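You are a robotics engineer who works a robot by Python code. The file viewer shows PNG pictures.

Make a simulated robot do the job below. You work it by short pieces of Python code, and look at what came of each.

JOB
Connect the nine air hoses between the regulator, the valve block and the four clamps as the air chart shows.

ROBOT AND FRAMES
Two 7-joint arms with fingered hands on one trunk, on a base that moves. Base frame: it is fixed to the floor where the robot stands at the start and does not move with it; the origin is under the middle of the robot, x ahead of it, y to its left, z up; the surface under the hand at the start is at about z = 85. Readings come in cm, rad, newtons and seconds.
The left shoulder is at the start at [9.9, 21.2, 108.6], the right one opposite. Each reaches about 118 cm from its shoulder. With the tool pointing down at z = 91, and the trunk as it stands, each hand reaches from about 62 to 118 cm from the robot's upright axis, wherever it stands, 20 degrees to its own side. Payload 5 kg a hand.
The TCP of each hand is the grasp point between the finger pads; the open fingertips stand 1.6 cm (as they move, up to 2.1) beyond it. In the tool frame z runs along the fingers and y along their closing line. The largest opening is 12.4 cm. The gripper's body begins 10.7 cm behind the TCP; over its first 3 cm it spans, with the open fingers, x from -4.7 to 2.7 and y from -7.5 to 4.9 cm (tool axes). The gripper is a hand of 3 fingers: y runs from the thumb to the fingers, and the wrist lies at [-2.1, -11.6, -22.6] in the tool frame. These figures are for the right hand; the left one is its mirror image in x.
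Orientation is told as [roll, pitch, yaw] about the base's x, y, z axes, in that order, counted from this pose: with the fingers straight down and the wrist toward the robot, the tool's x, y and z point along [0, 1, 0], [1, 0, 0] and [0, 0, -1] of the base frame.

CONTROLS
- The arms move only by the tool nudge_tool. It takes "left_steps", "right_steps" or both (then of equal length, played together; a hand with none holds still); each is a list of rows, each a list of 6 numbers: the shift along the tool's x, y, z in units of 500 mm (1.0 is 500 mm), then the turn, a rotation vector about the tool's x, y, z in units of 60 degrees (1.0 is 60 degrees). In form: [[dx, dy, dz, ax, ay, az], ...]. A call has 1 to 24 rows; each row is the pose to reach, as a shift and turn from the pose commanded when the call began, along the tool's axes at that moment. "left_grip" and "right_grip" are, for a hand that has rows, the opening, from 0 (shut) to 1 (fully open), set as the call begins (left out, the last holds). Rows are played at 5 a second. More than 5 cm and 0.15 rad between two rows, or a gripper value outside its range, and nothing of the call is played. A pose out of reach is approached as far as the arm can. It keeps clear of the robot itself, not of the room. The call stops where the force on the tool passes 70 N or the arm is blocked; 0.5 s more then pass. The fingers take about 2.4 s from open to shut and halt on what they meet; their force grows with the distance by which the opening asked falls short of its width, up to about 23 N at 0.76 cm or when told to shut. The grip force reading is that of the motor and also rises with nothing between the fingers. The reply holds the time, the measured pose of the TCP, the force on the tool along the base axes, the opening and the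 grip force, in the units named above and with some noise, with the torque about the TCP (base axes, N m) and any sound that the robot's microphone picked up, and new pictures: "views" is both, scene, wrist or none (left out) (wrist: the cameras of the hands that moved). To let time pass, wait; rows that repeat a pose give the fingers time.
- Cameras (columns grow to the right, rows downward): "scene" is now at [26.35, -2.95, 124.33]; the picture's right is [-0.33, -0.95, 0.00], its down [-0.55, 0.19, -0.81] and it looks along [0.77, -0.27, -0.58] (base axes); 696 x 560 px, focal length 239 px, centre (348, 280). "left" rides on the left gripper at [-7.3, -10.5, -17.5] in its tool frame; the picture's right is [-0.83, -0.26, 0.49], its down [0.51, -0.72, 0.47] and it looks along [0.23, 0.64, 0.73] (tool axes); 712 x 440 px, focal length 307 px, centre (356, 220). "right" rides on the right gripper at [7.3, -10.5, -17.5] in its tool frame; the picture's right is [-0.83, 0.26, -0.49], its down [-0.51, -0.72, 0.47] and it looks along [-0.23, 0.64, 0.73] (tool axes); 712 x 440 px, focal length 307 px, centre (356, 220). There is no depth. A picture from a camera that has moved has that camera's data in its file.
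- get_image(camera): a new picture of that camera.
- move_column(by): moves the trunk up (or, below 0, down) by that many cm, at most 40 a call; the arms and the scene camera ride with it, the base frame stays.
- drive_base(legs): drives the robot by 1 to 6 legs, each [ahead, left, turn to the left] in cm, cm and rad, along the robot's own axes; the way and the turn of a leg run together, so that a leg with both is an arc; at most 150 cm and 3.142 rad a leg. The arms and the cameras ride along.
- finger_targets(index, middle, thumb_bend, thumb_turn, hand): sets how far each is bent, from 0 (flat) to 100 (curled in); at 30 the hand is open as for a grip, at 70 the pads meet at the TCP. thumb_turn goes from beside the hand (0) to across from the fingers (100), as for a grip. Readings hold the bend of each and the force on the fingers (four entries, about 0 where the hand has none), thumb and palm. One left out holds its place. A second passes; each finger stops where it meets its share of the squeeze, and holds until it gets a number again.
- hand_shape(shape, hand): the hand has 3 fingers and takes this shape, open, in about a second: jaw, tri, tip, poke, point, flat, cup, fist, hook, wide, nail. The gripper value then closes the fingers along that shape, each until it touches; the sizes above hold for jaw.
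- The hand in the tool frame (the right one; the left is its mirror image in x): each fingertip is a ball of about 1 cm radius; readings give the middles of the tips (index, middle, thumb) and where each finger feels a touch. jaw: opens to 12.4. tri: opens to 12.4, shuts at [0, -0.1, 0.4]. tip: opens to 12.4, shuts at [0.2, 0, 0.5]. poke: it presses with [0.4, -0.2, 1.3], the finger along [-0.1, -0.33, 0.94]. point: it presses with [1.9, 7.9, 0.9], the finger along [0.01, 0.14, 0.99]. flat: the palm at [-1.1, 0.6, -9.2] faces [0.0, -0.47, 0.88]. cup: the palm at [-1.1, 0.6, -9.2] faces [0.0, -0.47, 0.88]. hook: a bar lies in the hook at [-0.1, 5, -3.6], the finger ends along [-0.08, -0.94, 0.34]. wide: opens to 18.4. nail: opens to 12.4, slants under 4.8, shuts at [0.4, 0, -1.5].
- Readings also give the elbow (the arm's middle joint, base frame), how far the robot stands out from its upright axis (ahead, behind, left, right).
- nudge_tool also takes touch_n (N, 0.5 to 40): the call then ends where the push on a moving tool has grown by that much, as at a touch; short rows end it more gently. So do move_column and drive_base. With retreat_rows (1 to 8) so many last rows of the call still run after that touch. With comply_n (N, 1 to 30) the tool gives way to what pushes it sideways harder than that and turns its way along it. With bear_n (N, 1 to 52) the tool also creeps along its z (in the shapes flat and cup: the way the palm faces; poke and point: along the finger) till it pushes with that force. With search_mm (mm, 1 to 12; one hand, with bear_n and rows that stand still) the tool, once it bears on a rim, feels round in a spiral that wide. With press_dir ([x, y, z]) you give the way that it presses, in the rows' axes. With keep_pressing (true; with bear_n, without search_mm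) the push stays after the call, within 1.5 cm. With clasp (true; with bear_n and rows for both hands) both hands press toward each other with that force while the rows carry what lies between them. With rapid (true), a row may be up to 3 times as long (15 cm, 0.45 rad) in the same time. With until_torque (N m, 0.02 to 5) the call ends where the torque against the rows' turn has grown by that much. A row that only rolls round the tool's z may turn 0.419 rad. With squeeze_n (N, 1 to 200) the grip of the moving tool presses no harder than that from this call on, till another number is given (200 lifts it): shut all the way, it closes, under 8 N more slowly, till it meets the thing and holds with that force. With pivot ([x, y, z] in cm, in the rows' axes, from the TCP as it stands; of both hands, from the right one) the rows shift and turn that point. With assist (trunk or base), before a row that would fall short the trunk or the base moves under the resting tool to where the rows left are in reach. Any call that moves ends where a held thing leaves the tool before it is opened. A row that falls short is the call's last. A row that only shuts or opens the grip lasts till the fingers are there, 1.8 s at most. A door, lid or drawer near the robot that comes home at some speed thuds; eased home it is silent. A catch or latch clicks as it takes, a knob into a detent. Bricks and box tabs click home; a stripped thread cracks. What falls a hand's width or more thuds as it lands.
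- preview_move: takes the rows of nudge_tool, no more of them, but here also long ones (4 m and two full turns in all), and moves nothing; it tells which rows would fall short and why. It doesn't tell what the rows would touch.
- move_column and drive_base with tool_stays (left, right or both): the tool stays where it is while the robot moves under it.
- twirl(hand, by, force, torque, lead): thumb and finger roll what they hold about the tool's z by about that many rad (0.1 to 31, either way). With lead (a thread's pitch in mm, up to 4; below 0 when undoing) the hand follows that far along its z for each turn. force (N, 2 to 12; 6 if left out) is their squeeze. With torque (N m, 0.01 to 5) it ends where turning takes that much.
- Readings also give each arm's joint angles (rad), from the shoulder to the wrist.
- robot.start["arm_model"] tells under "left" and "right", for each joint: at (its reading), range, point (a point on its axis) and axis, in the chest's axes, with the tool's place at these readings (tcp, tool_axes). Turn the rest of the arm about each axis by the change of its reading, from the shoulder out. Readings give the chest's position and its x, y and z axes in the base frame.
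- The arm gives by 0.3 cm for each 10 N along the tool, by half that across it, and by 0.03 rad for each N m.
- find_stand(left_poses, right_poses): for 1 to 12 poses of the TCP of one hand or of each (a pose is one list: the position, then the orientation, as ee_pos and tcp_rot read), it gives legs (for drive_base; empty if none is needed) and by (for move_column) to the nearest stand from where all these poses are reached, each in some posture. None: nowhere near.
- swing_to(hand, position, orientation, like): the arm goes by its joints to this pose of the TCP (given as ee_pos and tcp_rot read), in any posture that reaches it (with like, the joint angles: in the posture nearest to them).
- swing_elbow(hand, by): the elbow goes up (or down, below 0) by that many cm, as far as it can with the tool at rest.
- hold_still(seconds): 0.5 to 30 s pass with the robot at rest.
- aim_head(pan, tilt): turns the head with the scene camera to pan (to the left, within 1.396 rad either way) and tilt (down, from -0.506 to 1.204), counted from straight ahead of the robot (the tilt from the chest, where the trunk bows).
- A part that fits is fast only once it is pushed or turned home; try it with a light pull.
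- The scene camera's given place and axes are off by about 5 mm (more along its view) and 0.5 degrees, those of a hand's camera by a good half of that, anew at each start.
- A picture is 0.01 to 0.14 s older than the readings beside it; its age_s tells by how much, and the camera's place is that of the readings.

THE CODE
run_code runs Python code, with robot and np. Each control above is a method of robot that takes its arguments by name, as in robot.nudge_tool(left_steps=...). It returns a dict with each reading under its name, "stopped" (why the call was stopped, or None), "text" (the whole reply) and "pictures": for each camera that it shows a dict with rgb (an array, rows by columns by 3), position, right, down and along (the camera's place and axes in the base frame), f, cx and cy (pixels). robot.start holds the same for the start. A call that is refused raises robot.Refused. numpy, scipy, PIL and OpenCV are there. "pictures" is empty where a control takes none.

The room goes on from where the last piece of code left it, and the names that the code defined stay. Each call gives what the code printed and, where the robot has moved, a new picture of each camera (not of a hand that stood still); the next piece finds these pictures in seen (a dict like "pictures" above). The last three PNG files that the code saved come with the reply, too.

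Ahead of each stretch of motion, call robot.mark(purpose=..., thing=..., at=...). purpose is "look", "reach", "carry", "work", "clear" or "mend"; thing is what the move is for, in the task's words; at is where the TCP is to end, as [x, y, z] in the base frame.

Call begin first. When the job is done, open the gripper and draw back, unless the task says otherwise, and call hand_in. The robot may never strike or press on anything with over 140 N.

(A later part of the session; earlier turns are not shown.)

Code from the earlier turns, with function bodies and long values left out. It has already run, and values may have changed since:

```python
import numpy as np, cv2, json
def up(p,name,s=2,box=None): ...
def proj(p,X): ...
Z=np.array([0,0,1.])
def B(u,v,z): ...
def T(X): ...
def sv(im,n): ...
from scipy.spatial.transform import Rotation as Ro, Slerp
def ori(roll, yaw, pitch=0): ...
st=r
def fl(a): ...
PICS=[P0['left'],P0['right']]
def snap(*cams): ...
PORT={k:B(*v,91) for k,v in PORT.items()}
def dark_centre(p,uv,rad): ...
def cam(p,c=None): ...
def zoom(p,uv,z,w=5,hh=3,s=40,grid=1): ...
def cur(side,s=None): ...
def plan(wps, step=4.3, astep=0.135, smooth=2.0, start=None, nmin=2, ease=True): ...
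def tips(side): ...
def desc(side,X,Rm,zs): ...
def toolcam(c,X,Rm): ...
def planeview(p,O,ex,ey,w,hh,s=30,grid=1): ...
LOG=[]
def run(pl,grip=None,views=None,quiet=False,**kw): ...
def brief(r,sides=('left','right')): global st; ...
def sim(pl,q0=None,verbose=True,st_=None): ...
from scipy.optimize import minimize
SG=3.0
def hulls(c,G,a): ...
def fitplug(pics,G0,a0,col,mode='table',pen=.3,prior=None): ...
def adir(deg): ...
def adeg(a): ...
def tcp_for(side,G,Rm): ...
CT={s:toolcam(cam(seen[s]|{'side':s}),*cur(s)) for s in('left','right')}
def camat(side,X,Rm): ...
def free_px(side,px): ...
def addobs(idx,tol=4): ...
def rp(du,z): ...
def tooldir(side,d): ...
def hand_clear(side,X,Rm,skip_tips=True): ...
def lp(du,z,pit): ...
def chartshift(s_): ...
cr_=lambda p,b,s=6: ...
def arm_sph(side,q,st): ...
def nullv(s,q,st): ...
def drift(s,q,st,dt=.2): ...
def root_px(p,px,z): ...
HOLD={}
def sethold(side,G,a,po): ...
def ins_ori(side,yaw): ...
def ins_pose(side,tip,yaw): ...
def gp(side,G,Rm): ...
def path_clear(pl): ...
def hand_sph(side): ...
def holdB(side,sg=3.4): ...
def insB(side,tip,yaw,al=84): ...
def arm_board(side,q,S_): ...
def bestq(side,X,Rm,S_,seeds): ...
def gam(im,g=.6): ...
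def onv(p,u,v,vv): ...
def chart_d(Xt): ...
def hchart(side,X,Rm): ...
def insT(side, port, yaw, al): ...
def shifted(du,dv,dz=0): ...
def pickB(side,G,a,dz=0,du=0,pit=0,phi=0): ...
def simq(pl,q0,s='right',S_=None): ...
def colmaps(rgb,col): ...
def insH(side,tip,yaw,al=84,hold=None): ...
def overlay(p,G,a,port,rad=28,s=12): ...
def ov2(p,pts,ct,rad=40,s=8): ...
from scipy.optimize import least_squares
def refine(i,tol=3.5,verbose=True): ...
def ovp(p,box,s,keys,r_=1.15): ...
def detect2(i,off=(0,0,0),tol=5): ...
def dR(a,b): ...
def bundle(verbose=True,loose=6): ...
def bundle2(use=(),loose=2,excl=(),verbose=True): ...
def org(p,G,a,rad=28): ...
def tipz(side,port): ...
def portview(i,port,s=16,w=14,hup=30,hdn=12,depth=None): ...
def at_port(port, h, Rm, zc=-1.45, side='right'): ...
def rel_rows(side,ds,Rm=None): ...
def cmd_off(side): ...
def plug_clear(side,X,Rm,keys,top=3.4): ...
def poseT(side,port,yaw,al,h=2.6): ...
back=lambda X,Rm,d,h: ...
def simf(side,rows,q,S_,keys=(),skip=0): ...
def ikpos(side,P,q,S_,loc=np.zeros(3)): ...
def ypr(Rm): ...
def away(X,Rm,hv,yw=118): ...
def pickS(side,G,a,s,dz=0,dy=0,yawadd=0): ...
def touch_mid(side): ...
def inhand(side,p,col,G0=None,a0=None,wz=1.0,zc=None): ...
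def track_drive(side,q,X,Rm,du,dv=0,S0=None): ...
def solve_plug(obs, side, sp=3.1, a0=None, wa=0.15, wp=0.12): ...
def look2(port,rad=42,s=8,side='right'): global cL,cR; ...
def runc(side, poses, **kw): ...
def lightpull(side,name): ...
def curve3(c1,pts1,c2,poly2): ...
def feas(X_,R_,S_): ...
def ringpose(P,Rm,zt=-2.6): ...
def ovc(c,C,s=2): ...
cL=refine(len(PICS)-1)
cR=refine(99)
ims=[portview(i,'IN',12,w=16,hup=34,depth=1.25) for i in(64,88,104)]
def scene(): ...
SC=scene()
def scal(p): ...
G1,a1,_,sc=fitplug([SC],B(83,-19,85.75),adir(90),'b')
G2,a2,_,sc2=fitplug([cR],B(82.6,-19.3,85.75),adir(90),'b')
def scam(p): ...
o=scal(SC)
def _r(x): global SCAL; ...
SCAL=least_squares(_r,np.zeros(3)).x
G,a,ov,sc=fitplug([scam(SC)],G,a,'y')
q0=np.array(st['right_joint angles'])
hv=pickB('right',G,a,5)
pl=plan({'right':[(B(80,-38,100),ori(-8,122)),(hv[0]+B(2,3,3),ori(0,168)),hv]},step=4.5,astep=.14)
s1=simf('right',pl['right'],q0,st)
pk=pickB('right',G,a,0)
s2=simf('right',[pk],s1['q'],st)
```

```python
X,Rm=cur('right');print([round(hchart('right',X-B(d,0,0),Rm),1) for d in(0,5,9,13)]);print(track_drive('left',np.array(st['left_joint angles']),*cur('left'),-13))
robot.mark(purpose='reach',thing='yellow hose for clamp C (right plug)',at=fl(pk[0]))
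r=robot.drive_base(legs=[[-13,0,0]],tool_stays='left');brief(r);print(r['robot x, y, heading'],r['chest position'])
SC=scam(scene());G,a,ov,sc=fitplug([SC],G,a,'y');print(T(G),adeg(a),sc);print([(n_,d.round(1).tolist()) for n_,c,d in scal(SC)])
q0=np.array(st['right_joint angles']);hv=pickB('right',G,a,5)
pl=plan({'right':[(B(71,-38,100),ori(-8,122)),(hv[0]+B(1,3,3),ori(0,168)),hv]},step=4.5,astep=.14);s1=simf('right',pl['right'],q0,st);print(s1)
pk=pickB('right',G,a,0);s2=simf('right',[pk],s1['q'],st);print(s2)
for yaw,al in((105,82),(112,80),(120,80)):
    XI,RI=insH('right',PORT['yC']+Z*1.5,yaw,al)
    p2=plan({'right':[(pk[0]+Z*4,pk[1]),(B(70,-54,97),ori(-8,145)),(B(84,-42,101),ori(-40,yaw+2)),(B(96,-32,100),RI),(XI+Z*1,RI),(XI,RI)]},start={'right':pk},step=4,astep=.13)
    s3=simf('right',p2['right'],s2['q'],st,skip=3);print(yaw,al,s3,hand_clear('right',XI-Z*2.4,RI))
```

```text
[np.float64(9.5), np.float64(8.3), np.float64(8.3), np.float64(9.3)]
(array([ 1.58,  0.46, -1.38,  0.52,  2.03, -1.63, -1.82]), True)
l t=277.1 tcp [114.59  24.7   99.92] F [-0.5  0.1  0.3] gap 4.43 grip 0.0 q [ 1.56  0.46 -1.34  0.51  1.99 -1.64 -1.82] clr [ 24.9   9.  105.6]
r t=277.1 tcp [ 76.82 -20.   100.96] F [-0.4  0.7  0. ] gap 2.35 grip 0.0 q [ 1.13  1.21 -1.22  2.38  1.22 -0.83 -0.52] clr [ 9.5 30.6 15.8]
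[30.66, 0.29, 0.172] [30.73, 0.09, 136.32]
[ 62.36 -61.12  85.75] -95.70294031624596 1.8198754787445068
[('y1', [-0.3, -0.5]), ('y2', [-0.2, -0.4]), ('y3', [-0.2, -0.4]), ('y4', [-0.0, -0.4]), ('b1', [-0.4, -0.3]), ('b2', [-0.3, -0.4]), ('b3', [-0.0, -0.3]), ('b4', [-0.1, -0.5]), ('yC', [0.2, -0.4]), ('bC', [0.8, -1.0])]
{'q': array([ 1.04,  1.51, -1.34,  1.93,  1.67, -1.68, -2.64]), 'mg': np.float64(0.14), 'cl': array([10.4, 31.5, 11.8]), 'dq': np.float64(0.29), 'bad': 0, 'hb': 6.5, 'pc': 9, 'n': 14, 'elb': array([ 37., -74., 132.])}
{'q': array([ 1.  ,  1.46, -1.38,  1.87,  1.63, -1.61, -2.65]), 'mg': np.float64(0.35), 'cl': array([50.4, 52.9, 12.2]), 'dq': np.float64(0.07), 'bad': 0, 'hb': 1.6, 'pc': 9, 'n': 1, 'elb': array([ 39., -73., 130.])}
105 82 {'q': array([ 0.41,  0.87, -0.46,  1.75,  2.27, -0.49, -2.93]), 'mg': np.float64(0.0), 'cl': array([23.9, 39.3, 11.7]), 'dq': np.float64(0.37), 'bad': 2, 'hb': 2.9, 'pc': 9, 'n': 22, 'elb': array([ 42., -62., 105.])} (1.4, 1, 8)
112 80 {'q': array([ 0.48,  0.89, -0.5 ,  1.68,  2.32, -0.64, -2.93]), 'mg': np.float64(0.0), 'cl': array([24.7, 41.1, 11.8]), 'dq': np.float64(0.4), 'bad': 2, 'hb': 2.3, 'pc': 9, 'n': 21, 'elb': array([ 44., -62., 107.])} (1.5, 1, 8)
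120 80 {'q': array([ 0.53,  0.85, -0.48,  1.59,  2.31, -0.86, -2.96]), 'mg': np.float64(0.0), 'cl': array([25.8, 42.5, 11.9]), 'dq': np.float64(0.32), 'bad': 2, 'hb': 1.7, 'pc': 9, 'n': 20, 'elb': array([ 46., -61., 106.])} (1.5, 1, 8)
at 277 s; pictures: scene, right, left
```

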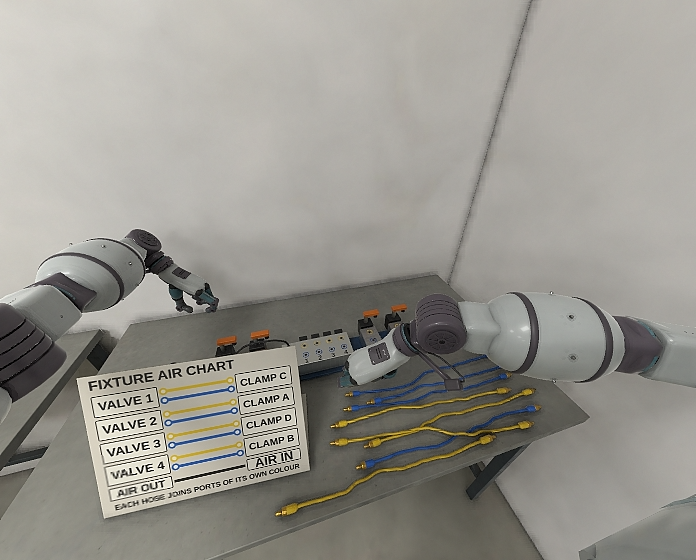

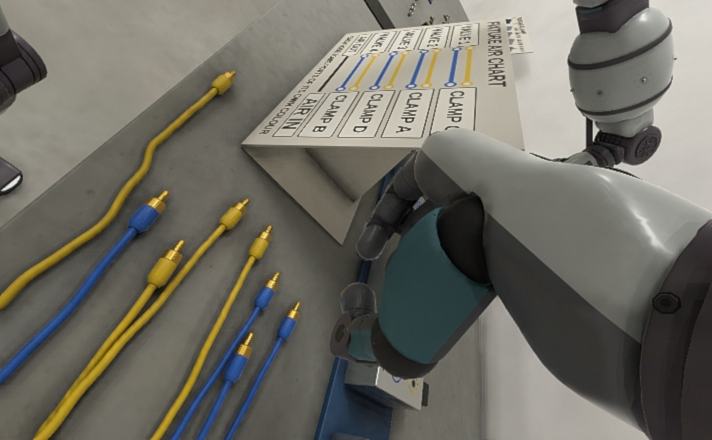

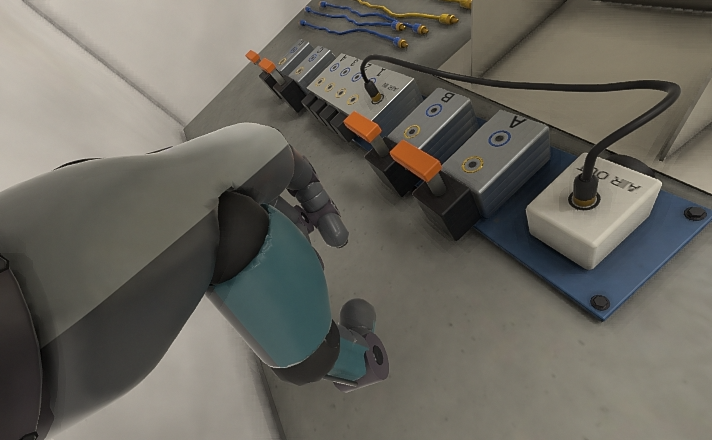

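```python
for al in(82,76):
  for yaw in(60,70,80,90,98):
    XI,RI=insH('right',PORT['yC']+Z*1.5,yaw,al)
    p2=plan({'right':[(pk[0]+Z*4,pk[1]),(B(70,-54,97),ori(-5,140)),(B(84,-42,101),ori(-35,yaw+8)),(B(96,-32,100),RI),(XI+Z*1,RI),(XI,RI)]},start={'right':pk},step=4,astep=.13)
    s3=simf('right',p2['right'],s2['q'],st,skip=3);print(yaw,al,s3,hand_clear('right',XI-Z*2.4,RI))
```

```text
60 82 {'q': array([ 0.85,  0.97, -1.24,  1.99, -0.68, -0.87,  0.27]), 'mg': np.float64(0.21), 'cl': array([18.7, 24.2, 11.5]), 'dq': np.float64(0.4), 'bad': 0, 'hb': 2.6, 'pc': 9, 'n': 27, 'elb': array([ 51., -64., 113.])} (1.5, 1, 8)
70 82 {'q': array([ 0.72,  1.  , -1.07,  1.97, -0.74, -0.58,  0.27]), 'mg': np.float64(0.26), 'cl': array([19.9, 28.1, 11.5]), 'dq': np.float64(0.49), 'bad': 0, 'hb': 3.1, 'pc': 9, 'n': 26, 'elb': array([ 48., -65., 112.])} (1.5, 1, 8)
80 82 {'q': array([ 0.44,  0.93, -0.67,  1.93, -0.51, -0.21, -0.09]), 'mg': np.float64(0.32), 'cl': array([21.3, 31.5, 11.6]), 'dq': np.float64(0.69), 'bad': 0, 'hb': 3.6, 'pc': 9, 'n': 24, 'elb': array([ 42., -63., 107.])} (1.4, 11, 8)
90 82 {'q': array([ 0.71,  1.08, -1.01,  1.87,  1.48,  0.17, -1.95]), 'mg': np.float64(0.35), 'cl': array([22.2, 35.2, 11.7]), 'dq': np.float64(0.18), 'bad': 0, 'hb': 3.8, 'pc': 9, 'n': 23, 'elb': array([ 46., -67., 115.])} (1.4, 11, 8)
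98 82 {'q': array([ 0.41,  0.91, -0.53,  1.81,  2.28, -0.28, -2.9 ]), 'mg': np.float64(0.0), 'cl': array([23.1, 37.4, 11.8]), 'dq': np.float64(0.33), 'bad': 0, 'hb': 3.4, 'pc': 9, 'n': 23, 'elb': array([ 42., -63., 107.])} (1.4, 1, 8)
60 76 {'q': array([ 0.88,  0.98, -1.23,  2.  , -0.51, -0.84,  0.23]), 'mg': np.float64(0.22), 'cl': array([18.8, 24.7, 11.5]), 'dq': np.float64(0.4), 'bad': 0, 'hb': 2.3, 'pc': 9, 'n': 26, 'elb': array([ 51., -64., 114.])} (1.5, 1, 9)
70 76 {'q': array([ 0.76,  1.02, -1.08,  1.98, -0.52, -0.56,  0.17]), 'mg': np.float64(0.27), 'cl': array([20. , 28.4, 11.5]), 'dq': np.float64(0.49), 'bad': 0, 'hb': 2.8, 'pc': 9, 'n': 25, 'elb': array([ 48., -65., 113.])} (1.6, 1, 8)
80 76 {'q': array([ 0.57,  0.99, -0.8 ,  1.94, -0.28, -0.26, -0.17]), 'mg': np.float64(0.33), 'cl': array([21.4, 31.8, 11.6]), 'dq': np.float64(0.64), 'bad': 0, 'hb': 3.3, 'pc': 9, 'n': 24, 'elb': array([ 45., -65., 110.])} (1.6, 1, 8)
90 76 {'q': array([ 0.59,  1.03, -0.8 ,  1.88,  0.82, -0.05, -1.26]), 'mg': np.float64(0.35), 'cl': array([22.2, 35.1, 11.7]), 'dq': np.float64(0.54), 'bad': 0, 'hb': 3.5, 'pc': 9, 'n': 23, 'elb': array([ 45., -66., 112.])} (1.6, 1, 8)
98 76 {'q': array([ 0.61,  1.03, -0.79,  1.82,  2.36, -0.2 , -2.81]), 'mg': np.float64(0.07), 'cl': array([23.1, 37.5, 11.8]), 'dq': np.float64(0.27), 'bad': 0, 'hb': 3.0, 'pc': 9, 'n': 22, 'elb': array([ 45., -66., 112.])} (1.6, 1, 8)
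at 277 s; pictures: none, as the robot has not moved
```

```python
def refit(G,a,col,side='right'):
    snap(side);c=cam(PICS[-1]);G,a,ov,sc=fitplug([c],G,a,col);print('plug',T(G),'dir %.1f score %.2f'%(adeg(a),sc))
    t=T(G);sv(np.hstack([gam(zoom(c,(t[0],t[1]),85.75,7,5,33,1)),ov]),'a.png');return G,a
r=run(pl,grip={'right':.2});G,a=refit(G,a,'y');tips('right')
```

```text
r t=280.4 tcp [ 62.24 -60.37  89.8 ] F [-0.5  0.4  0.9] gap 2.38 grip 0.1 q [ 0.94  1.51 -1.24  1.93  1.67 -1.69 -2.64] clr [50.5 53.2 12. ]
pic 106 right
plug [ 62.64 -61.34  85.75] dir -94.3 score 2.05
right tips [ 0.51  2.19 -1.42] [ 0.2  -2.28 -1.58] world [ 60.02 -60.67  91.24] [ 64.5  -60.79  91.36] ff [0.1, 0.0, 0.1, 0.0, 0.0, 0.0]
at 280 s; pictures: scene, right, a.png
```

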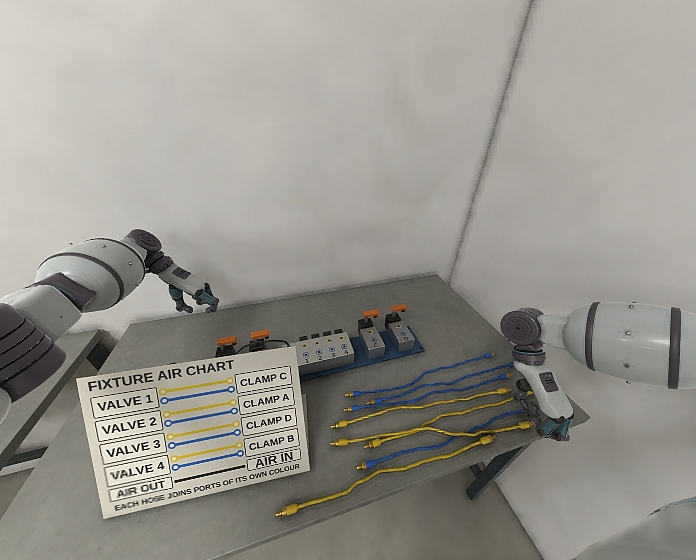

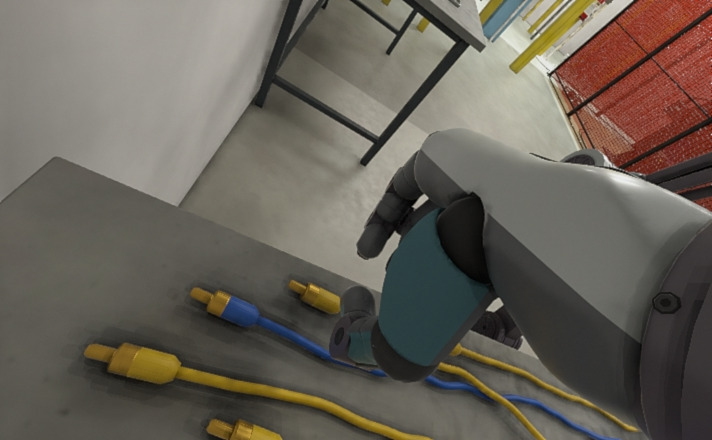

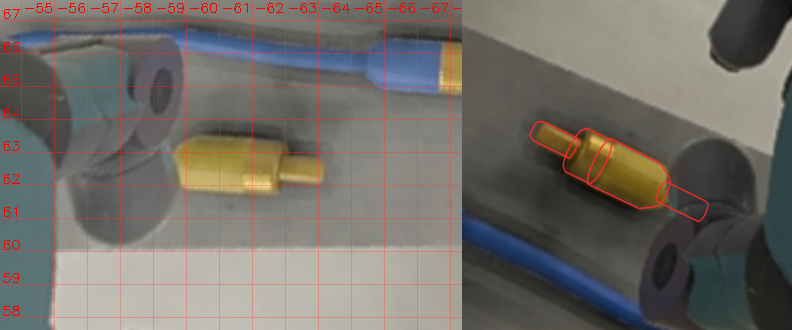

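```python
def grab(G,a,col,side='right',s=3.3,dy=0,ya=0):
    pk=pickS(side,G,a,s,0,dy,ya);X,Rm=cur(side)
    zs=[z for z in(87.9,86.4) if z<X[2]-.8]+[85.4,84.95,84.85,84.85]
    run({side:desc(side,pk[0],pk[1],zs)},bear_n=3,quiet=True);print('down',T(cur(side)[0]),st[side+'_wrist_force'],st.get(side+'_touch'))
    r=run({side:[cur(side)]*5},grip={side:0},bear_n=3,squeeze_n=5);tips(side);return r
r=grab(G,a,'y')
```

```text
down [ 62.7  -60.45  84.59] [0.1, 0.2, 4.4] [[1.0, 1.62, -0.45], None, None]
  > ['right_mean force: [1.27, 0.09, 2.71]', 'right_touch: [[0.57, 0.4, -1.4], -, [0.33, -0.98, -1.34]]']
r t=284.0 tcp [ 62.67 -60.42  84.59] F [1.4 0.3 2.4] gap 0.8 grip 4.9 q [ 0.89  1.45 -1.27  1.87  1.6  -1.62 -2.67] clr [50.1 52.6 12.4]
right tips [ 0.56  1.19 -1.45] [ 0.26 -1.73 -1.64] world [ 61.43 -60.88  86.03] [ 64.36 -60.8   86.25] ff [4.1, 0.1, 0.0, 0.0, 4.0, 0.0]
at 284 s; pictures: scene, right
```

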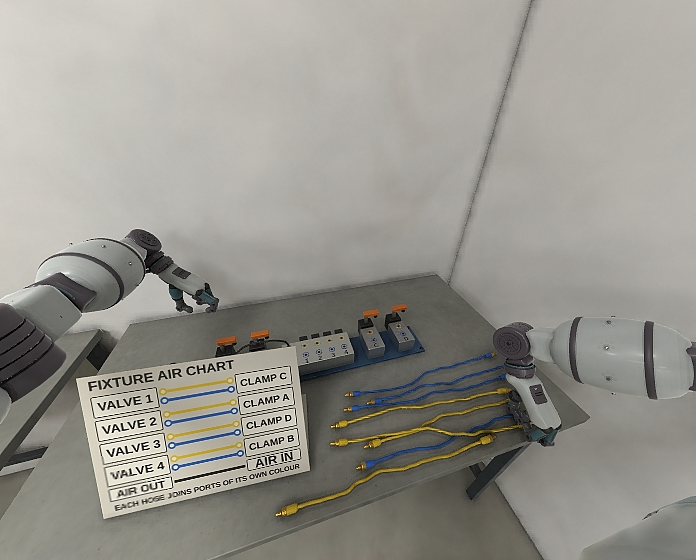

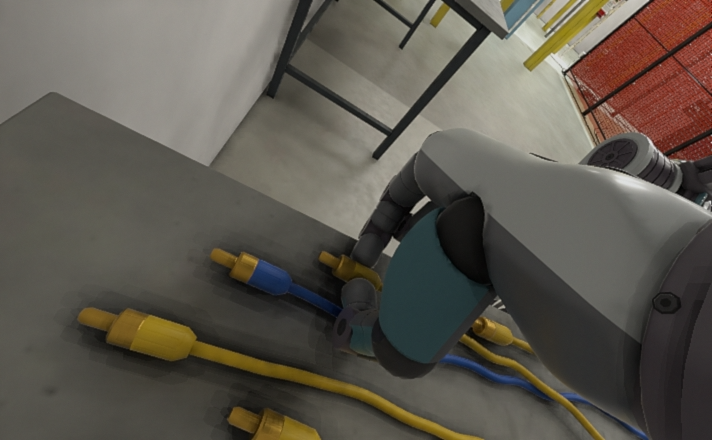

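```python
def carry(via,port,yaw,al,h=1.6,keys=(),go=True,name='',sq=8,step=4,astep=.13,side='right',lift=(.7,1.5)):
    global pl
    X,Rm=cur(side);XI,RI=insH(side,PORT[port]+Z*h,yaw,al);st0=(X+Z*lift[-1],Rm)
    pl=plan({side:[(X+Z*4.5,Rm)]+via+[(XI+Z*1.2,RI),(XI,RI)]},start={side:st0},step=step,astep=astep);pl[side]=[(X+Z*d,Rm) for d in lift]+pl[side]
    s_=simf(side,pl[side],np.array(st[side+'_joint angles']),st,keys,skip=4);print(s_,'seated',hand_clear(side,XI-Z*(h+.9),RI),round(plug_clear(side,XI-Z*(h+.9),RI,keys),1),round(hchart(side,XI-Z*(h+.9),RI),1))
    return s_
for v in([(B(68,-55,96),ori(-8,140)),(B(82,-42,101),ori(-38,88)),(B(95,-32,100),ori(-76,72))],[(B(68,-55,96),ori(-12,135)),(B(80,-44,101),ori(-42,90)),(B(95,-32,100),ori(-76,70))],[(B(68,-55,96),ori(-8,135)),(B(80,-44,101),ori(-30,85)),(B(94,-33,100),ori(-70,70))]):
    carry(v,'yC',70,82)
```

```text
{'q': array([ 0.57,  0.95, -0.87,  1.97, -0.68, -0.51,  0.12]), 'mg': np.float64(0.27), 'cl': array([19.9, 28. , 11.5]), 'dq': np.float64(0.72), 'bad': 0, 'hb': 3.1, 'pc': 9, 'n': 26, 'elb': array([ 45., -64., 109.])} seated (1.5, 1, 8) 9 21.7
{'q': array([ 0.74,  1.01, -1.1 ,  1.97, -0.75, -0.6 ,  0.3 ]), 'mg': np.float64(0.26), 'cl': array([19.8, 28.1, 11.2]), 'dq': np.float64(1.22), 'bad': 0, 'hb': 3.1, 'pc': 9, 'n': 26, 'elb': array([ 48., -65., 113.])} seated (1.5, 1, 8) 9 21.7
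{'q': array([ 0.61,  0.97, -0.94,  1.97, -0.7 , -0.54,  0.18]), 'mg': np.float64(0.25), 'cl': array([20.1, 28. , 11.4]), 'dq': np.float64(0.57), 'bad': 0, 'hb': 3.1, 'pc': 9, 'n': 26, 'elb': array([ 46., -64., 110.])} seated (1.5, 1, 8) 9 21.7
at 284 s; pictures: none, as the robot has not moved
```

```python
simq(pl,{'right':np.array(st['right_joint angles'])})
for v in([(B(67,-56,96),ori(-4,135)),(B(78,-46,101),ori(-16,80)),(B(92,-35,101),ori(-58,66))],[(B(67,-56,96),ori(-4,135)),(B(82,-46,101),ori(-20,80)),(B(96,-36,101),ori(-60,68))]):
    carry(v,'yC',68,82)
```

```text
0 [ 62.7 -60.4  85.3] [ 0.9   1.46 -1.26  1.88  1.6  -1.62 -2.66] ok elb [ 39. -73. 130.] [50.1 52.7 12.4]
1 [ 62.7 -60.4  86.1] [ 0.9   1.47 -1.26  1.89  1.61 -1.63 -2.66] ok elb [ 38. -73. 131.] [50.2 52.7 12.3]
2 [ 62.7 -60.4  87. ] [ 0.91  1.48 -1.25  1.9   1.62 -1.65 -2.66] ok elb [ 38. -73. 131.] [50.2 52.8 12.2]
3 [ 63.  -60.   88.9] [ 0.93  1.5  -1.23  1.91  1.67 -1.66 -2.63] ok elb [ 38. -74. 132.] [50.6 53.2 12.1]
4 [ 63.8 -59.2  90.6] [ 0.95  1.51 -1.21  1.9   1.75 -1.65 -2.56] ok elb [ 37. -74. 132.] [51.5 54.  12. ]
5 [ 64.8 -58.3  91.8] [ 0.96  1.52 -1.2   1.89  1.83 -1.61 -2.49] ok elb [ 37. -74. 133.] [50.7 54.9 11.9]
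6 [ 65.7 -57.3  93.1] [ 0.97  1.53 -1.19  1.88  1.91 -1.57 -2.41] ok elb [ 37. -74. 133.] [49.3 55.8 11.7]
7 [ 66.7 -56.3  94.3] [ 0.97  1.55 -1.18  1.88  1.99 -1.52 -2.34] ok elb [ 36. -74. 134.] [48.  56.6 11.6]
8 [ 67.7 -55.3  95.5] [ 0.98  1.56 -1.17  1.88  2.06 -1.46 -2.26] ok elb [ 36. -74. 135.] [46.6 57.  11.4]
9 [ 69.  -54.1  96.4] [ 0.99  1.58 -1.16  1.9   2.11 -1.37 -2.19] ok elb [ 35. -74. 135.] [44.9 57.2 11.4]
10 [ 70.6 -52.6  97.1] [ 0.99  1.6  -1.16  1.93  2.14 -1.26 -2.13] ok elb [ 35. -74. 136.] [43.  57.3 11.4]
11 [ 72.3 -51.1  97.8] [ 0.99  1.62 -1.16  1.96  2.17 -1.13 -2.06] ok elb [ 34. -74. 136.] [41.1 57.  11.5]
12 [ 73.9 -49.6  98.4] [ 0.99  1.63 -1.17  2.    2.17 -1.   -1.99] ok elb [ 33. -74. 137.] [39.2 56.4 11.6]
13 [ 75.5 -48.1  99.1] [ 0.99  1.65 -1.17  2.05  2.16 -0.87 -1.9 ] ok elb [ 33. -74. 137.] [37.3 55.4 11.6]
14 [ 77.1 -46.6  99.8] [ 0.99  1.65 -1.17  2.09  2.12 -0.73 -1.78] ok elb [ 33. -74. 138.] [35.5 54.2 11.6]
15 [ 78.8 -45.1 100.5] [ 0.98  1.65 -1.17  2.14  2.02 -0.59 -1.63] ok elb [ 33. -74. 138.] [33.6 52.7 11.6]
16 [ 80.7 -43.5 100.8] [ 0.97  1.63 -1.16  2.19  1.83 -0.46 -1.42] ok elb [ 33. -74. 137.] [31.7 50.6 11.6]
17 [ 83.  -41.7 100.8] [ 0.95  1.6  -1.16  2.22  1.45 -0.35 -1.1 ] ok elb [ 35. -74. 136.] [29.4 48.  11.6]
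18 [ 85.4 -39.8 100.6] [ 0.93  1.54 -1.18  2.25  0.88 -0.31 -0.61] ok elb [ 36. -74. 134.] [27.  45.1 11.8]
19 [ 87.8 -37.9 100.4] [ 0.87  1.47 -1.14  2.26  0.34 -0.36 -0.18] ok elb [ 38. -73. 131.] [24.8 42.  12.3]
20 [ 90.2 -36.  100.3] [ 0.78  1.38 -1.07  2.25  0.   -0.46  0.03] ok elb [ 40. -73. 127.] [22.9 38.7 13.2]
21 [ 92.7 -34.1 100. ] [ 0.71  1.27 -1.02  2.23 -0.22 -0.55  0.11] ok elb [ 42. -71. 122.] [21.4 35.2 14.7]
22 [ 95.7 -32.5  99.4] [ 0.67  1.16 -0.99  2.16 -0.39 -0.59  0.13] ok elb [ 44. -69. 118.] [20.2 32.1 16.8]
23 [ 99.  -31.2  98.2] [ 0.65  1.06 -0.97  2.07 -0.55 -0.57  0.14] ok elb [ 45. -66. 114.] [20.1 29.6 19.2]
24 [101.1 -30.4  97. ] [ 0.63  0.99 -0.95  1.99 -0.67 -0.55  0.17] ok elb [ 46. -65. 111.] [20.7 28.3 21.1]
25 [101.5 -30.2  96.3] [ 0.61  0.97 -0.94  1.97 -0.7  -0.54  0.18] ok elb [ 46. -64. 110.] [21.  28.  21.6]
{'q': array([ 0.64,  0.97, -0.98,  1.98, -0.7 , -0.6 ,  0.19]), 'mg': np.float64(0.24), 'cl': array([20.2, 27.3, 11.4]), 'dq': np.float64(0.41), 'bad': 0, 'hb': 3.0, 'pc': 9, 'n': 28, 'elb': array([ 47., -64., 110.])} seated (1.5, 1, 8) 9 21.6
{'q': array([ 0.55,  0.93, -0.85,  1.98, -0.65, -0.55,  0.08]), 'mg': np.float64(0.33), 'cl': array([20.7, 27.2, 11.4]), 'dq': np.float64(0.4), 'bad': 0, 'hb': 3.0, 'pc': 9, 'n': 27, 'elb': array([ 45., -63., 108.])} seated (1.5, 1, 8) 9 21.6
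at 284 s; pictures: none, as the robot has not moved
```

```python
def go_carry(name,port,col,sq=8,side='right'):
    robot.mark(purpose='carry',thing=name,at=fl(pl[side][-1][0]))
    run({side:pl[side][:3]},quiet=True)
    r=run({side:pl[side][3:]},grip={side:0},squeeze_n=sq);print('torque',T(np.array(r[side+'_torque'])))
    return check(port,col)
def check(port,col,side='right',rad=42,s=8):
    global cL,cR
    snap('left','right');cL=refine(len(PICS)-2,verbose=False);cR=cam(PICS[-1])
    g,aa,ov=inhand(side,PICS[-1],col);HOLD[side]=(g,aa);X,Rm=cur(side);G=X+Rm@g;a=Rm@aa;print('own tip-port',T(G+a*SG-PORT[port]),T(a))
    sv(np.hstack([overlay(cL,G,a,PORT[port],rad*2//3,s*3//2),overlay(cR,G,a,PORT[port],rad,s)]),'a.png')
    up({'rgb':gam(cL['rgb'])},'b.png',4,(200,0,520,190))
carry(v,'yC',68,82,astep=.12);go_carry('yellow hose plug to clamp C','yC','y')
```

```text
{'q': array([ 0.55,  0.93, -0.84,  1.98, -0.65, -0.55,  0.08]), 'mg': np.float64(0.33), 'cl': array([20.7, 27.2, 11.4]), 'dq': np.float64(0.38), 'bad': 0, 'hb': 3.0, 'pc': 9, 'n': 29, 'elb': array([ 45., -63., 108.])} seated (1.5, 1, 8) 9 21.6
  > ['right_touch: [[0.31, 0.44, -1.03], -, [0.39, -0.99, -1.31]]']
r t=292.0 tcp [101.6  -30.39  96.42] F [-0.7 -0.3 -0.6] gap 0.65 grip 7.7 q [ 0.48  0.89 -0.75  1.98 -0.6  -0.52 -0.03] clr [20.7 27.  24. ]
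torque [-0.03  0.01  0.03]
pic 107 left
pic 108 right
inhand G [ 1.26 -0.32 -1.22] a [ 0.99 -0.06 -0.13] tip [ 4.23 -0.49 -1.62] touch [ 0.35 -0.28 -1.17] score 1.06
own tip-port [-0.78 -0.03  1.4 ] [-0.27  0.05 -0.96]
at 292 s; pictures: scene, right, a.png, b.png
```

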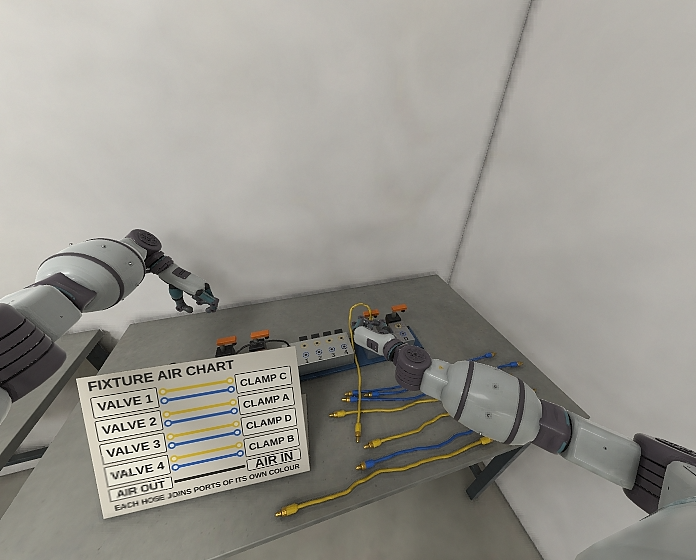

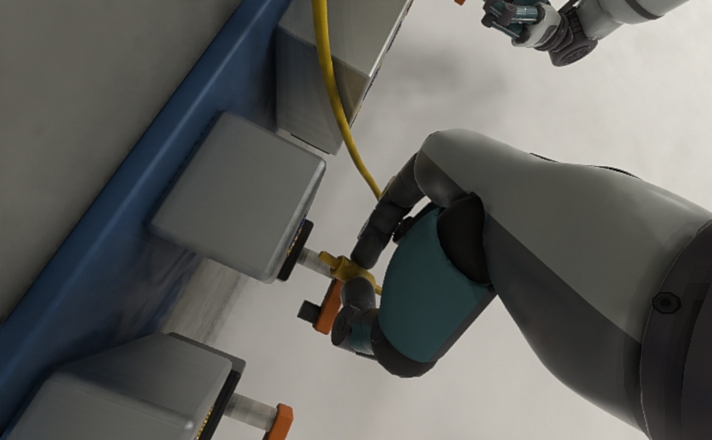

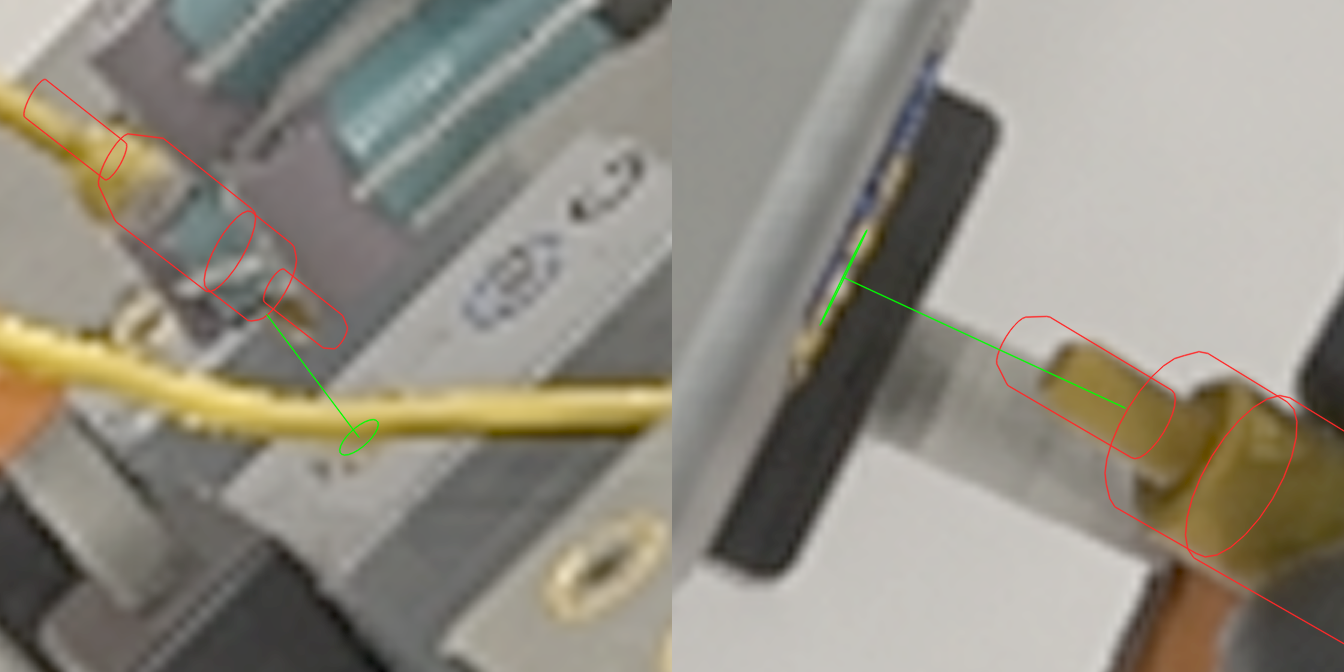

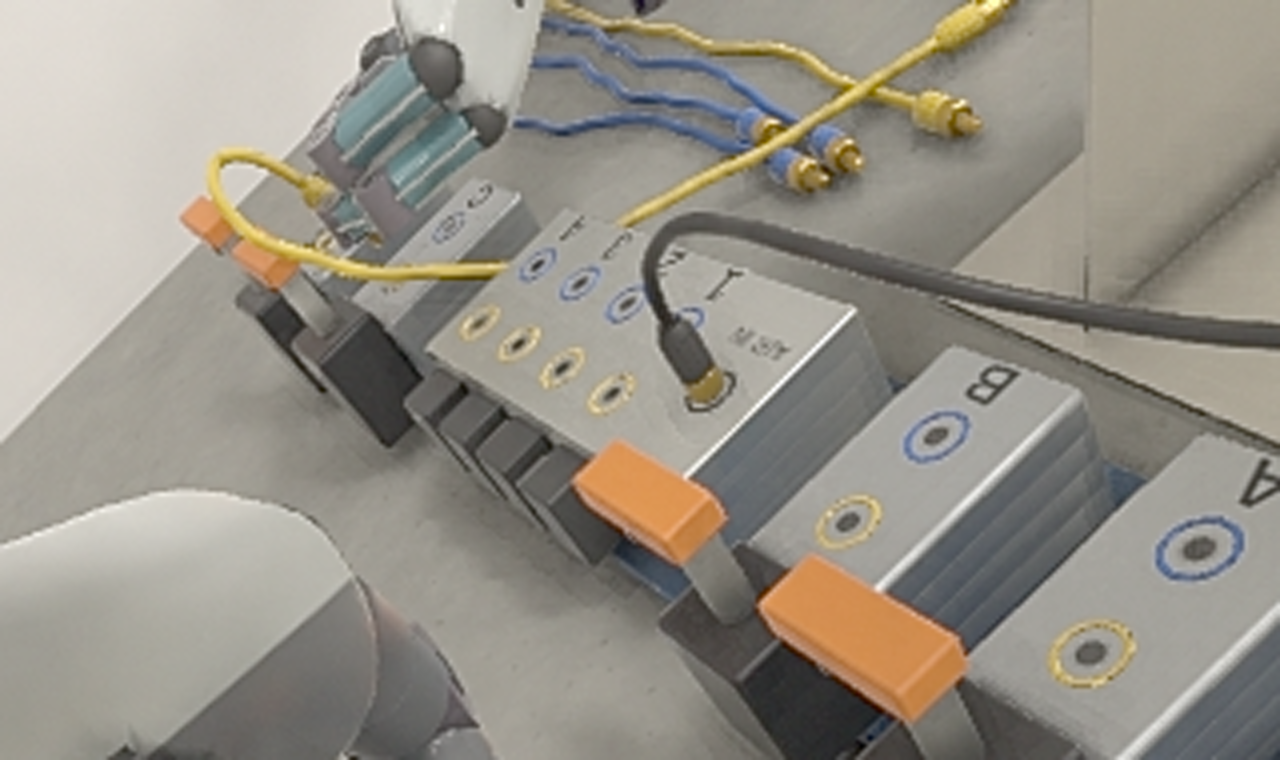

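```python
def brass(im):
    f=im.astype(np.float32)+4;Rr,G_,Bl=f[...,0],f[...,1],f[...,2];sg=lambda x:np.clip(x+.5,0,1)
    return sg(((Rr+G_)/2/Bl-1.5)/.5)*sg((G_/Rr-.62)/.06)
def inhand(side,p,col,G0=None,a0=None,extra=None):
    X,Rm=cur(side);c=cam(p);ct=toolcam(c,X,Rm);s=1 if side=='right' else -1
    ct=dict(CT[side]) if False else ct
    m=touch_mid(side);m=np.array([.3*s,-.25,-.9]) if m is None else m
    K_=5;rad=34;u0=proj(ct,np.array([2.6*s,-.25,-.9]));x0,y0=u0-rad
    im=cv2.warpAffine(p['rgb'],np.array([[1/K_,0,x0],[0,1/K_,y0]]),(2*rad*K_,)*2,flags=cv2.INTER_CUBIC|cv2.WARP_INVERSE_MAP);mk=brass(im)
    yy,xx=np.mgrid[:im.shape[0],:im.shape[1]];P=np.stack([xx/K_+x0,yy/K_+y0],-1)
    ua=proj(ct,np.array([1.75*s,m[1],m[2]]));ub=proj(ct,np.array([3.75*s,m[1],m[2]]));e=(ub-ua)/np.linalg.norm(ub-ua);sc_=np.linalg.norm(ub-ua)/2
    al_=(P-ua)@e/sc_;la=(P-ua)@np.array([-e[1],e[0]])/sc_;W=(al_>0)&(al_<3.2)&(np.abs(la)<1.25)
    def par(x):
        a=np.array([s,x[3]/3,x[4]/3]);a/=np.linalg.norm(a);return np.array([x[0],x[1],x[2]]),a
    def cost(x):
        G,a=par(x);L_=np.zeros(mk.shape,np.uint8)
        for k,hl in hulls(ct,G,a):
            if k in('nip','col') or (col=='y' and k=='slv'): cv2.fillConvexPoly(L_,np.round((hl-[x0,y0])*K_*16).astype(np.int32),1,cv2.LINE_8,4)
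        d=m-G;d=d-a*(d@a);return (np.abs(L_-mk)*W).sum()/(K_*sc_)**2*6+(d@d)*3+2*a[1]**2+.6*a[2]**2
    best=None
    for xs in(.2,.6,1.):
        x=np.array([xs*s,m[1],m[2],0,0])
        for h in(.25,.08): r_=minimize(cost,x,method='Nelder-Mead',options=dict(initial_simplex=np.vstack([x,x+np.eye(5)*h]),xatol=.005,fatol=.002,maxfev=300));x=r_.x
        if best is None or r_.fun<best.fun: best=r_
    g,aa=par(best.x);print('inhand G',g,'a',aa,'tip',g+aa*SG,'touch',m,'cost %.2f'%best.fun);return g,aa,(mk*W*255).astype(np.uint8)
def check(port,col,side='right',rad=42,s=8,fresh=True):
    global cL,cR
    if fresh: snap('left','right');cL=refine(len(PICS)-2,verbose=False);cR=cam(PICS[-1])
    g,aa,ov=inhand(side,PICS[-1],col);HOLD[side]=(g,aa);X,Rm=cur(side);G=X+Rm@g;a=Rm@aa;print('own tip-port',T(G+a*SG-PORT[port]),T(a))
    sv(np.hstack([overlay(cL,G,a,PORT[port],rad*2//3,s*3//2),overlay(cR,G,a,PORT[port],rad,s)]),'a.png')
    up({'rgb':gam(cL['rgb'])},'b.png',4,(200,0,520,190))
check('yC','y',fresh=False)
```

```text
inhand G [ 0.85 -0.38 -1.1 ] a [ 0.99 -0.02 -0.13] tip [ 3.82 -0.43 -1.5 ] touch [ 0.35 -0.28 -1.17] cost 1.10
own tip-port [-0.59 -0.04  1.79] [-0.26  0.09 -0.96]
at 292 s; pictures: a.png, b.png
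```

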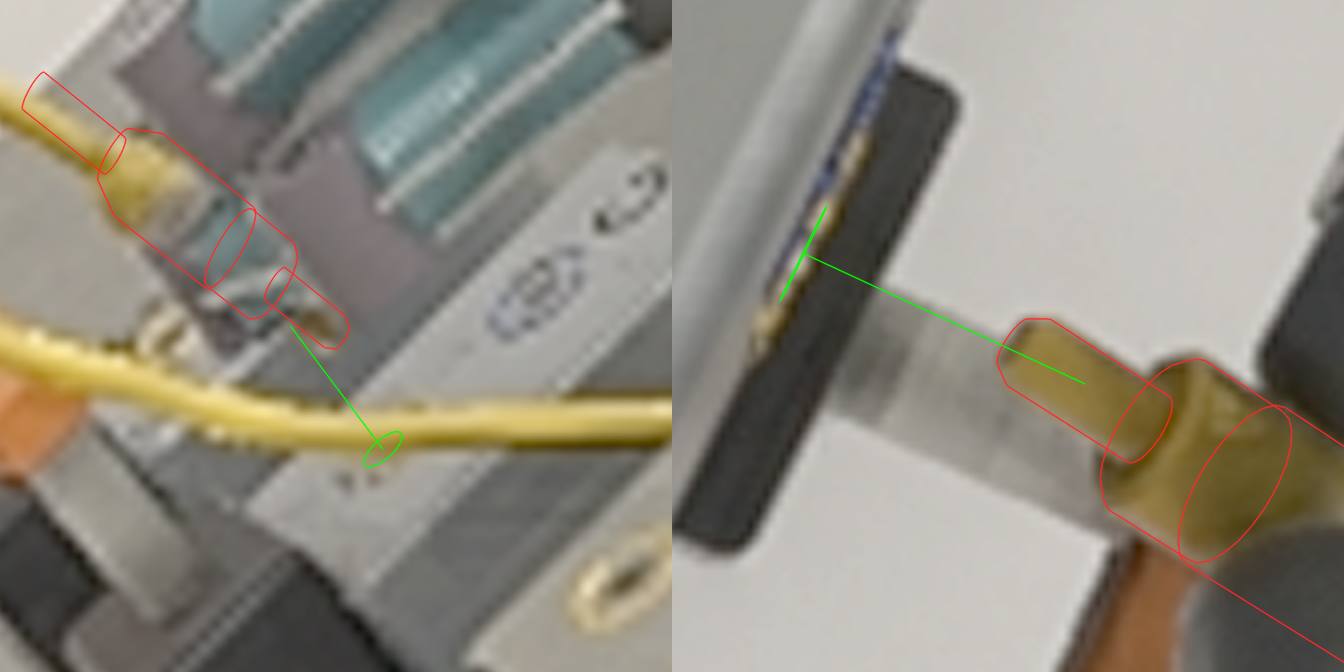

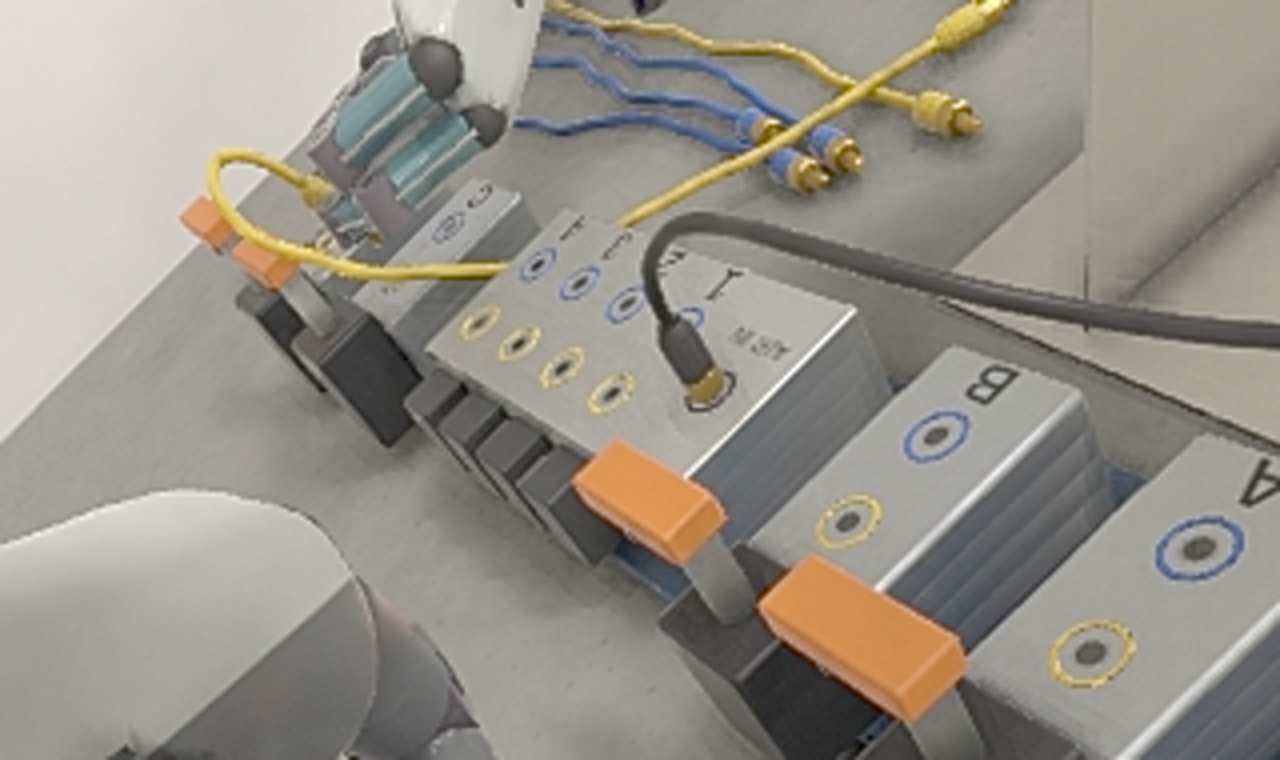

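```python
def enter(port,name,corr=(0,0,0),side='right',depth=.55):
    X,Rm=cur(side);g,aa=HOLD[side];a=Rm@aa;tip=X+Rm@(g+aa*SG)+B(*corr)
    tgt=lambda d:(X+PORT[port]+a*(d/-a[2])-tip,Rm)
    robot.mark(purpose='work',thing=name,at=fl(tgt(1.2)[0]))
    h=tip[2]-PORT[port][2]
    r=runc(side,[tgt(-d) for d in ([h*.62] if h>1.2 else [])+[.55,.25,0,-.2,-.4,-depth]],touch_n=5);d=tipz(side,port);return d
def lever(port,side='right',f=9,sq=12,extra=(0,0,0)):
    X,Rm=cur(side);d=PORT[port]-(X+Rm@touch_mid(side))+B(*extra);d[2]=0;off=cmd_off(side);off[2]=0;d=d-off;print('lever by',T(d))
    n=max(2,int(np.linalg.norm(d)/.2))
    r=run(rel_rows(side,[d*k/n for k in range(1,n+1)]),bear_n=4,press_dir=tooldir(side,-Z),quiet=True)
    r=run(rel_rows(side,[Z*0]*5),grip={side:0},squeeze_n=sq,bear_n=f,press_dir=tooldir(side,-Z));tips(side)
    X,Rm=cur(side);print('pinch-port',T(X+Rm@touch_mid(side)-PORT[port]))
def view(port,depth,side='right'):
    X,Rm=cur(side);H=HOLD[side];HOLD[side]=(Rm.T@(PORT[port]+Z*(SG-depth)-X),Rm.T@-Z);look2(port,42,8);HOLD[side]=H
d=enter('yC','push yellow plug into clamp C',(.07,0,0));look2('yC')
```

```text
STOPPED: stopped in row 7 (right hand): the force on the tool changed by as much as was asked; the commanded pose now lies on the row's line, as far along as the tool got
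  > ['right_touch: [[0.39, 0.4, -1.02], -, [0.25, -0.9, -1.18]]']
r t=294.4 tcp [101.83 -30.31  94.23] F [-0.4  0.6  1.3] gap 0.65 grip 7.9 q [ 0.45  0.85 -0.73  1.94 -0.65 -0.48 -0.01] clr [21.5 26.9 25.1]
  tip-port [-0.37  0.05 -0.4 ]
pic 109 left
pic 110 right
model tip-port [-0.37  0.05 -0.4 ] [-0.26  0.09 -0.96]
at 294 s; pictures: scene, right, a.png
```

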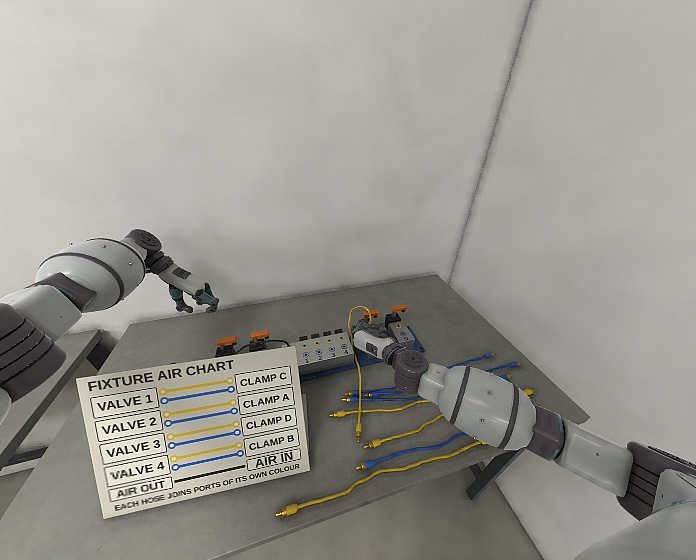

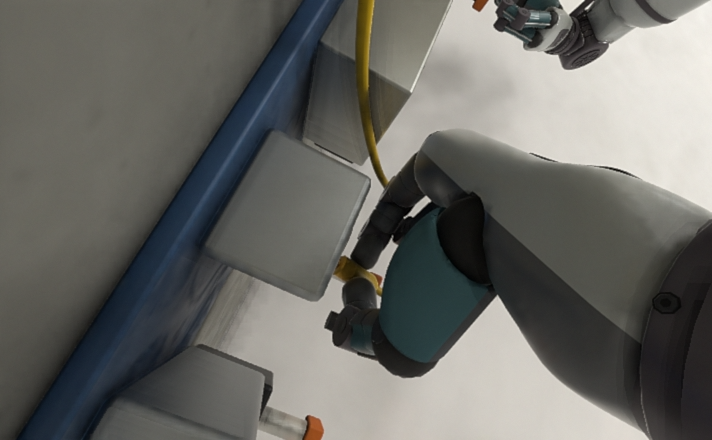

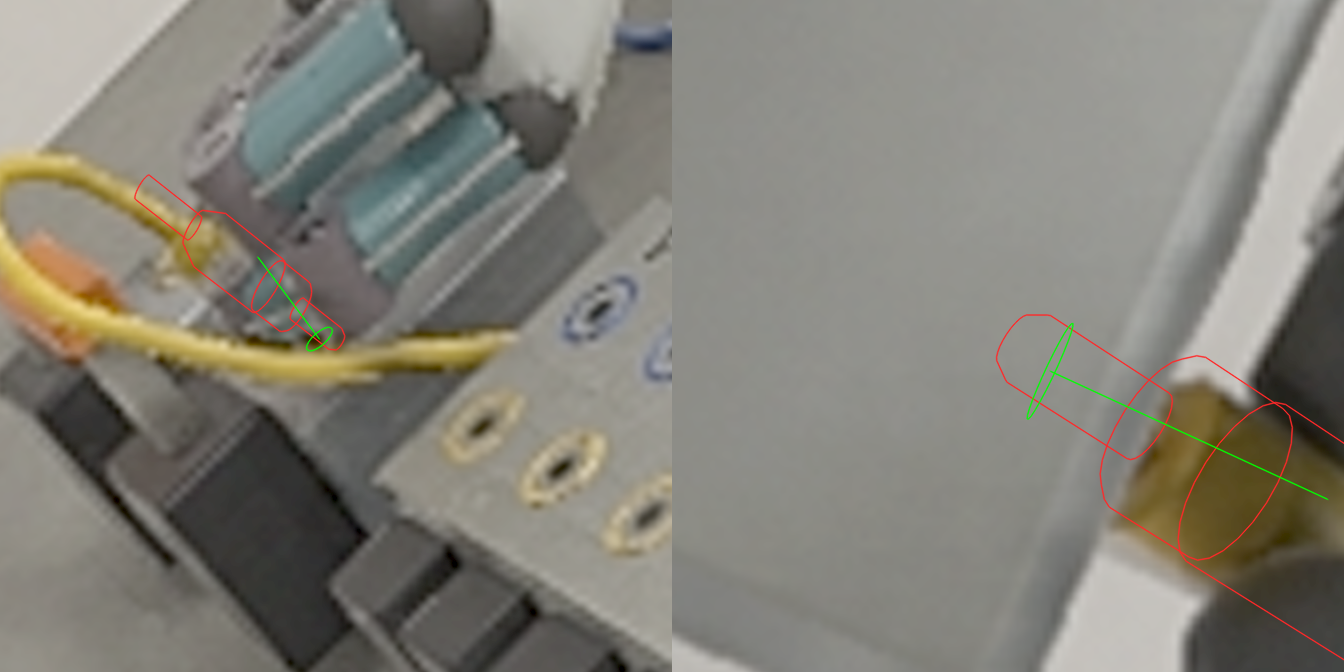

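```python
lever('yC');view('yC',.7)
```

```text
lever by [-0.65  0.21  0.  ]
  > ['right_mean force: [0.47, 0.73, 5.25]', 'right_touch: [[0.4, 0.39, -0.99], -, [0.14, -0.93, -1.18]]']
r t=296.8 tcp [101.29 -30.05  93.73] F [-0.   1.   5.2] gap 0.48 grip 12.2 q [ 0.43  0.84 -0.72  1.94 -0.67 -0.48  0.  ] clr [21.4 26.7 25.2]
right tips [ 0.53  1.13 -1.43] [ 0.2  -1.59 -1.62] world [100.34 -28.44  93.41] [ 99.18 -30.9   93.75] ff [11.5, 0.0, 0.1, 0.0, 10.8, 0.0]
pinch-port [-0.    0.11  2.56]
pic 111 left
pic 112 right
model tip-port [ 0.   0.  -0.7] [-0.  0. -1.]
at 297 s; pictures: scene, right, a.png
```

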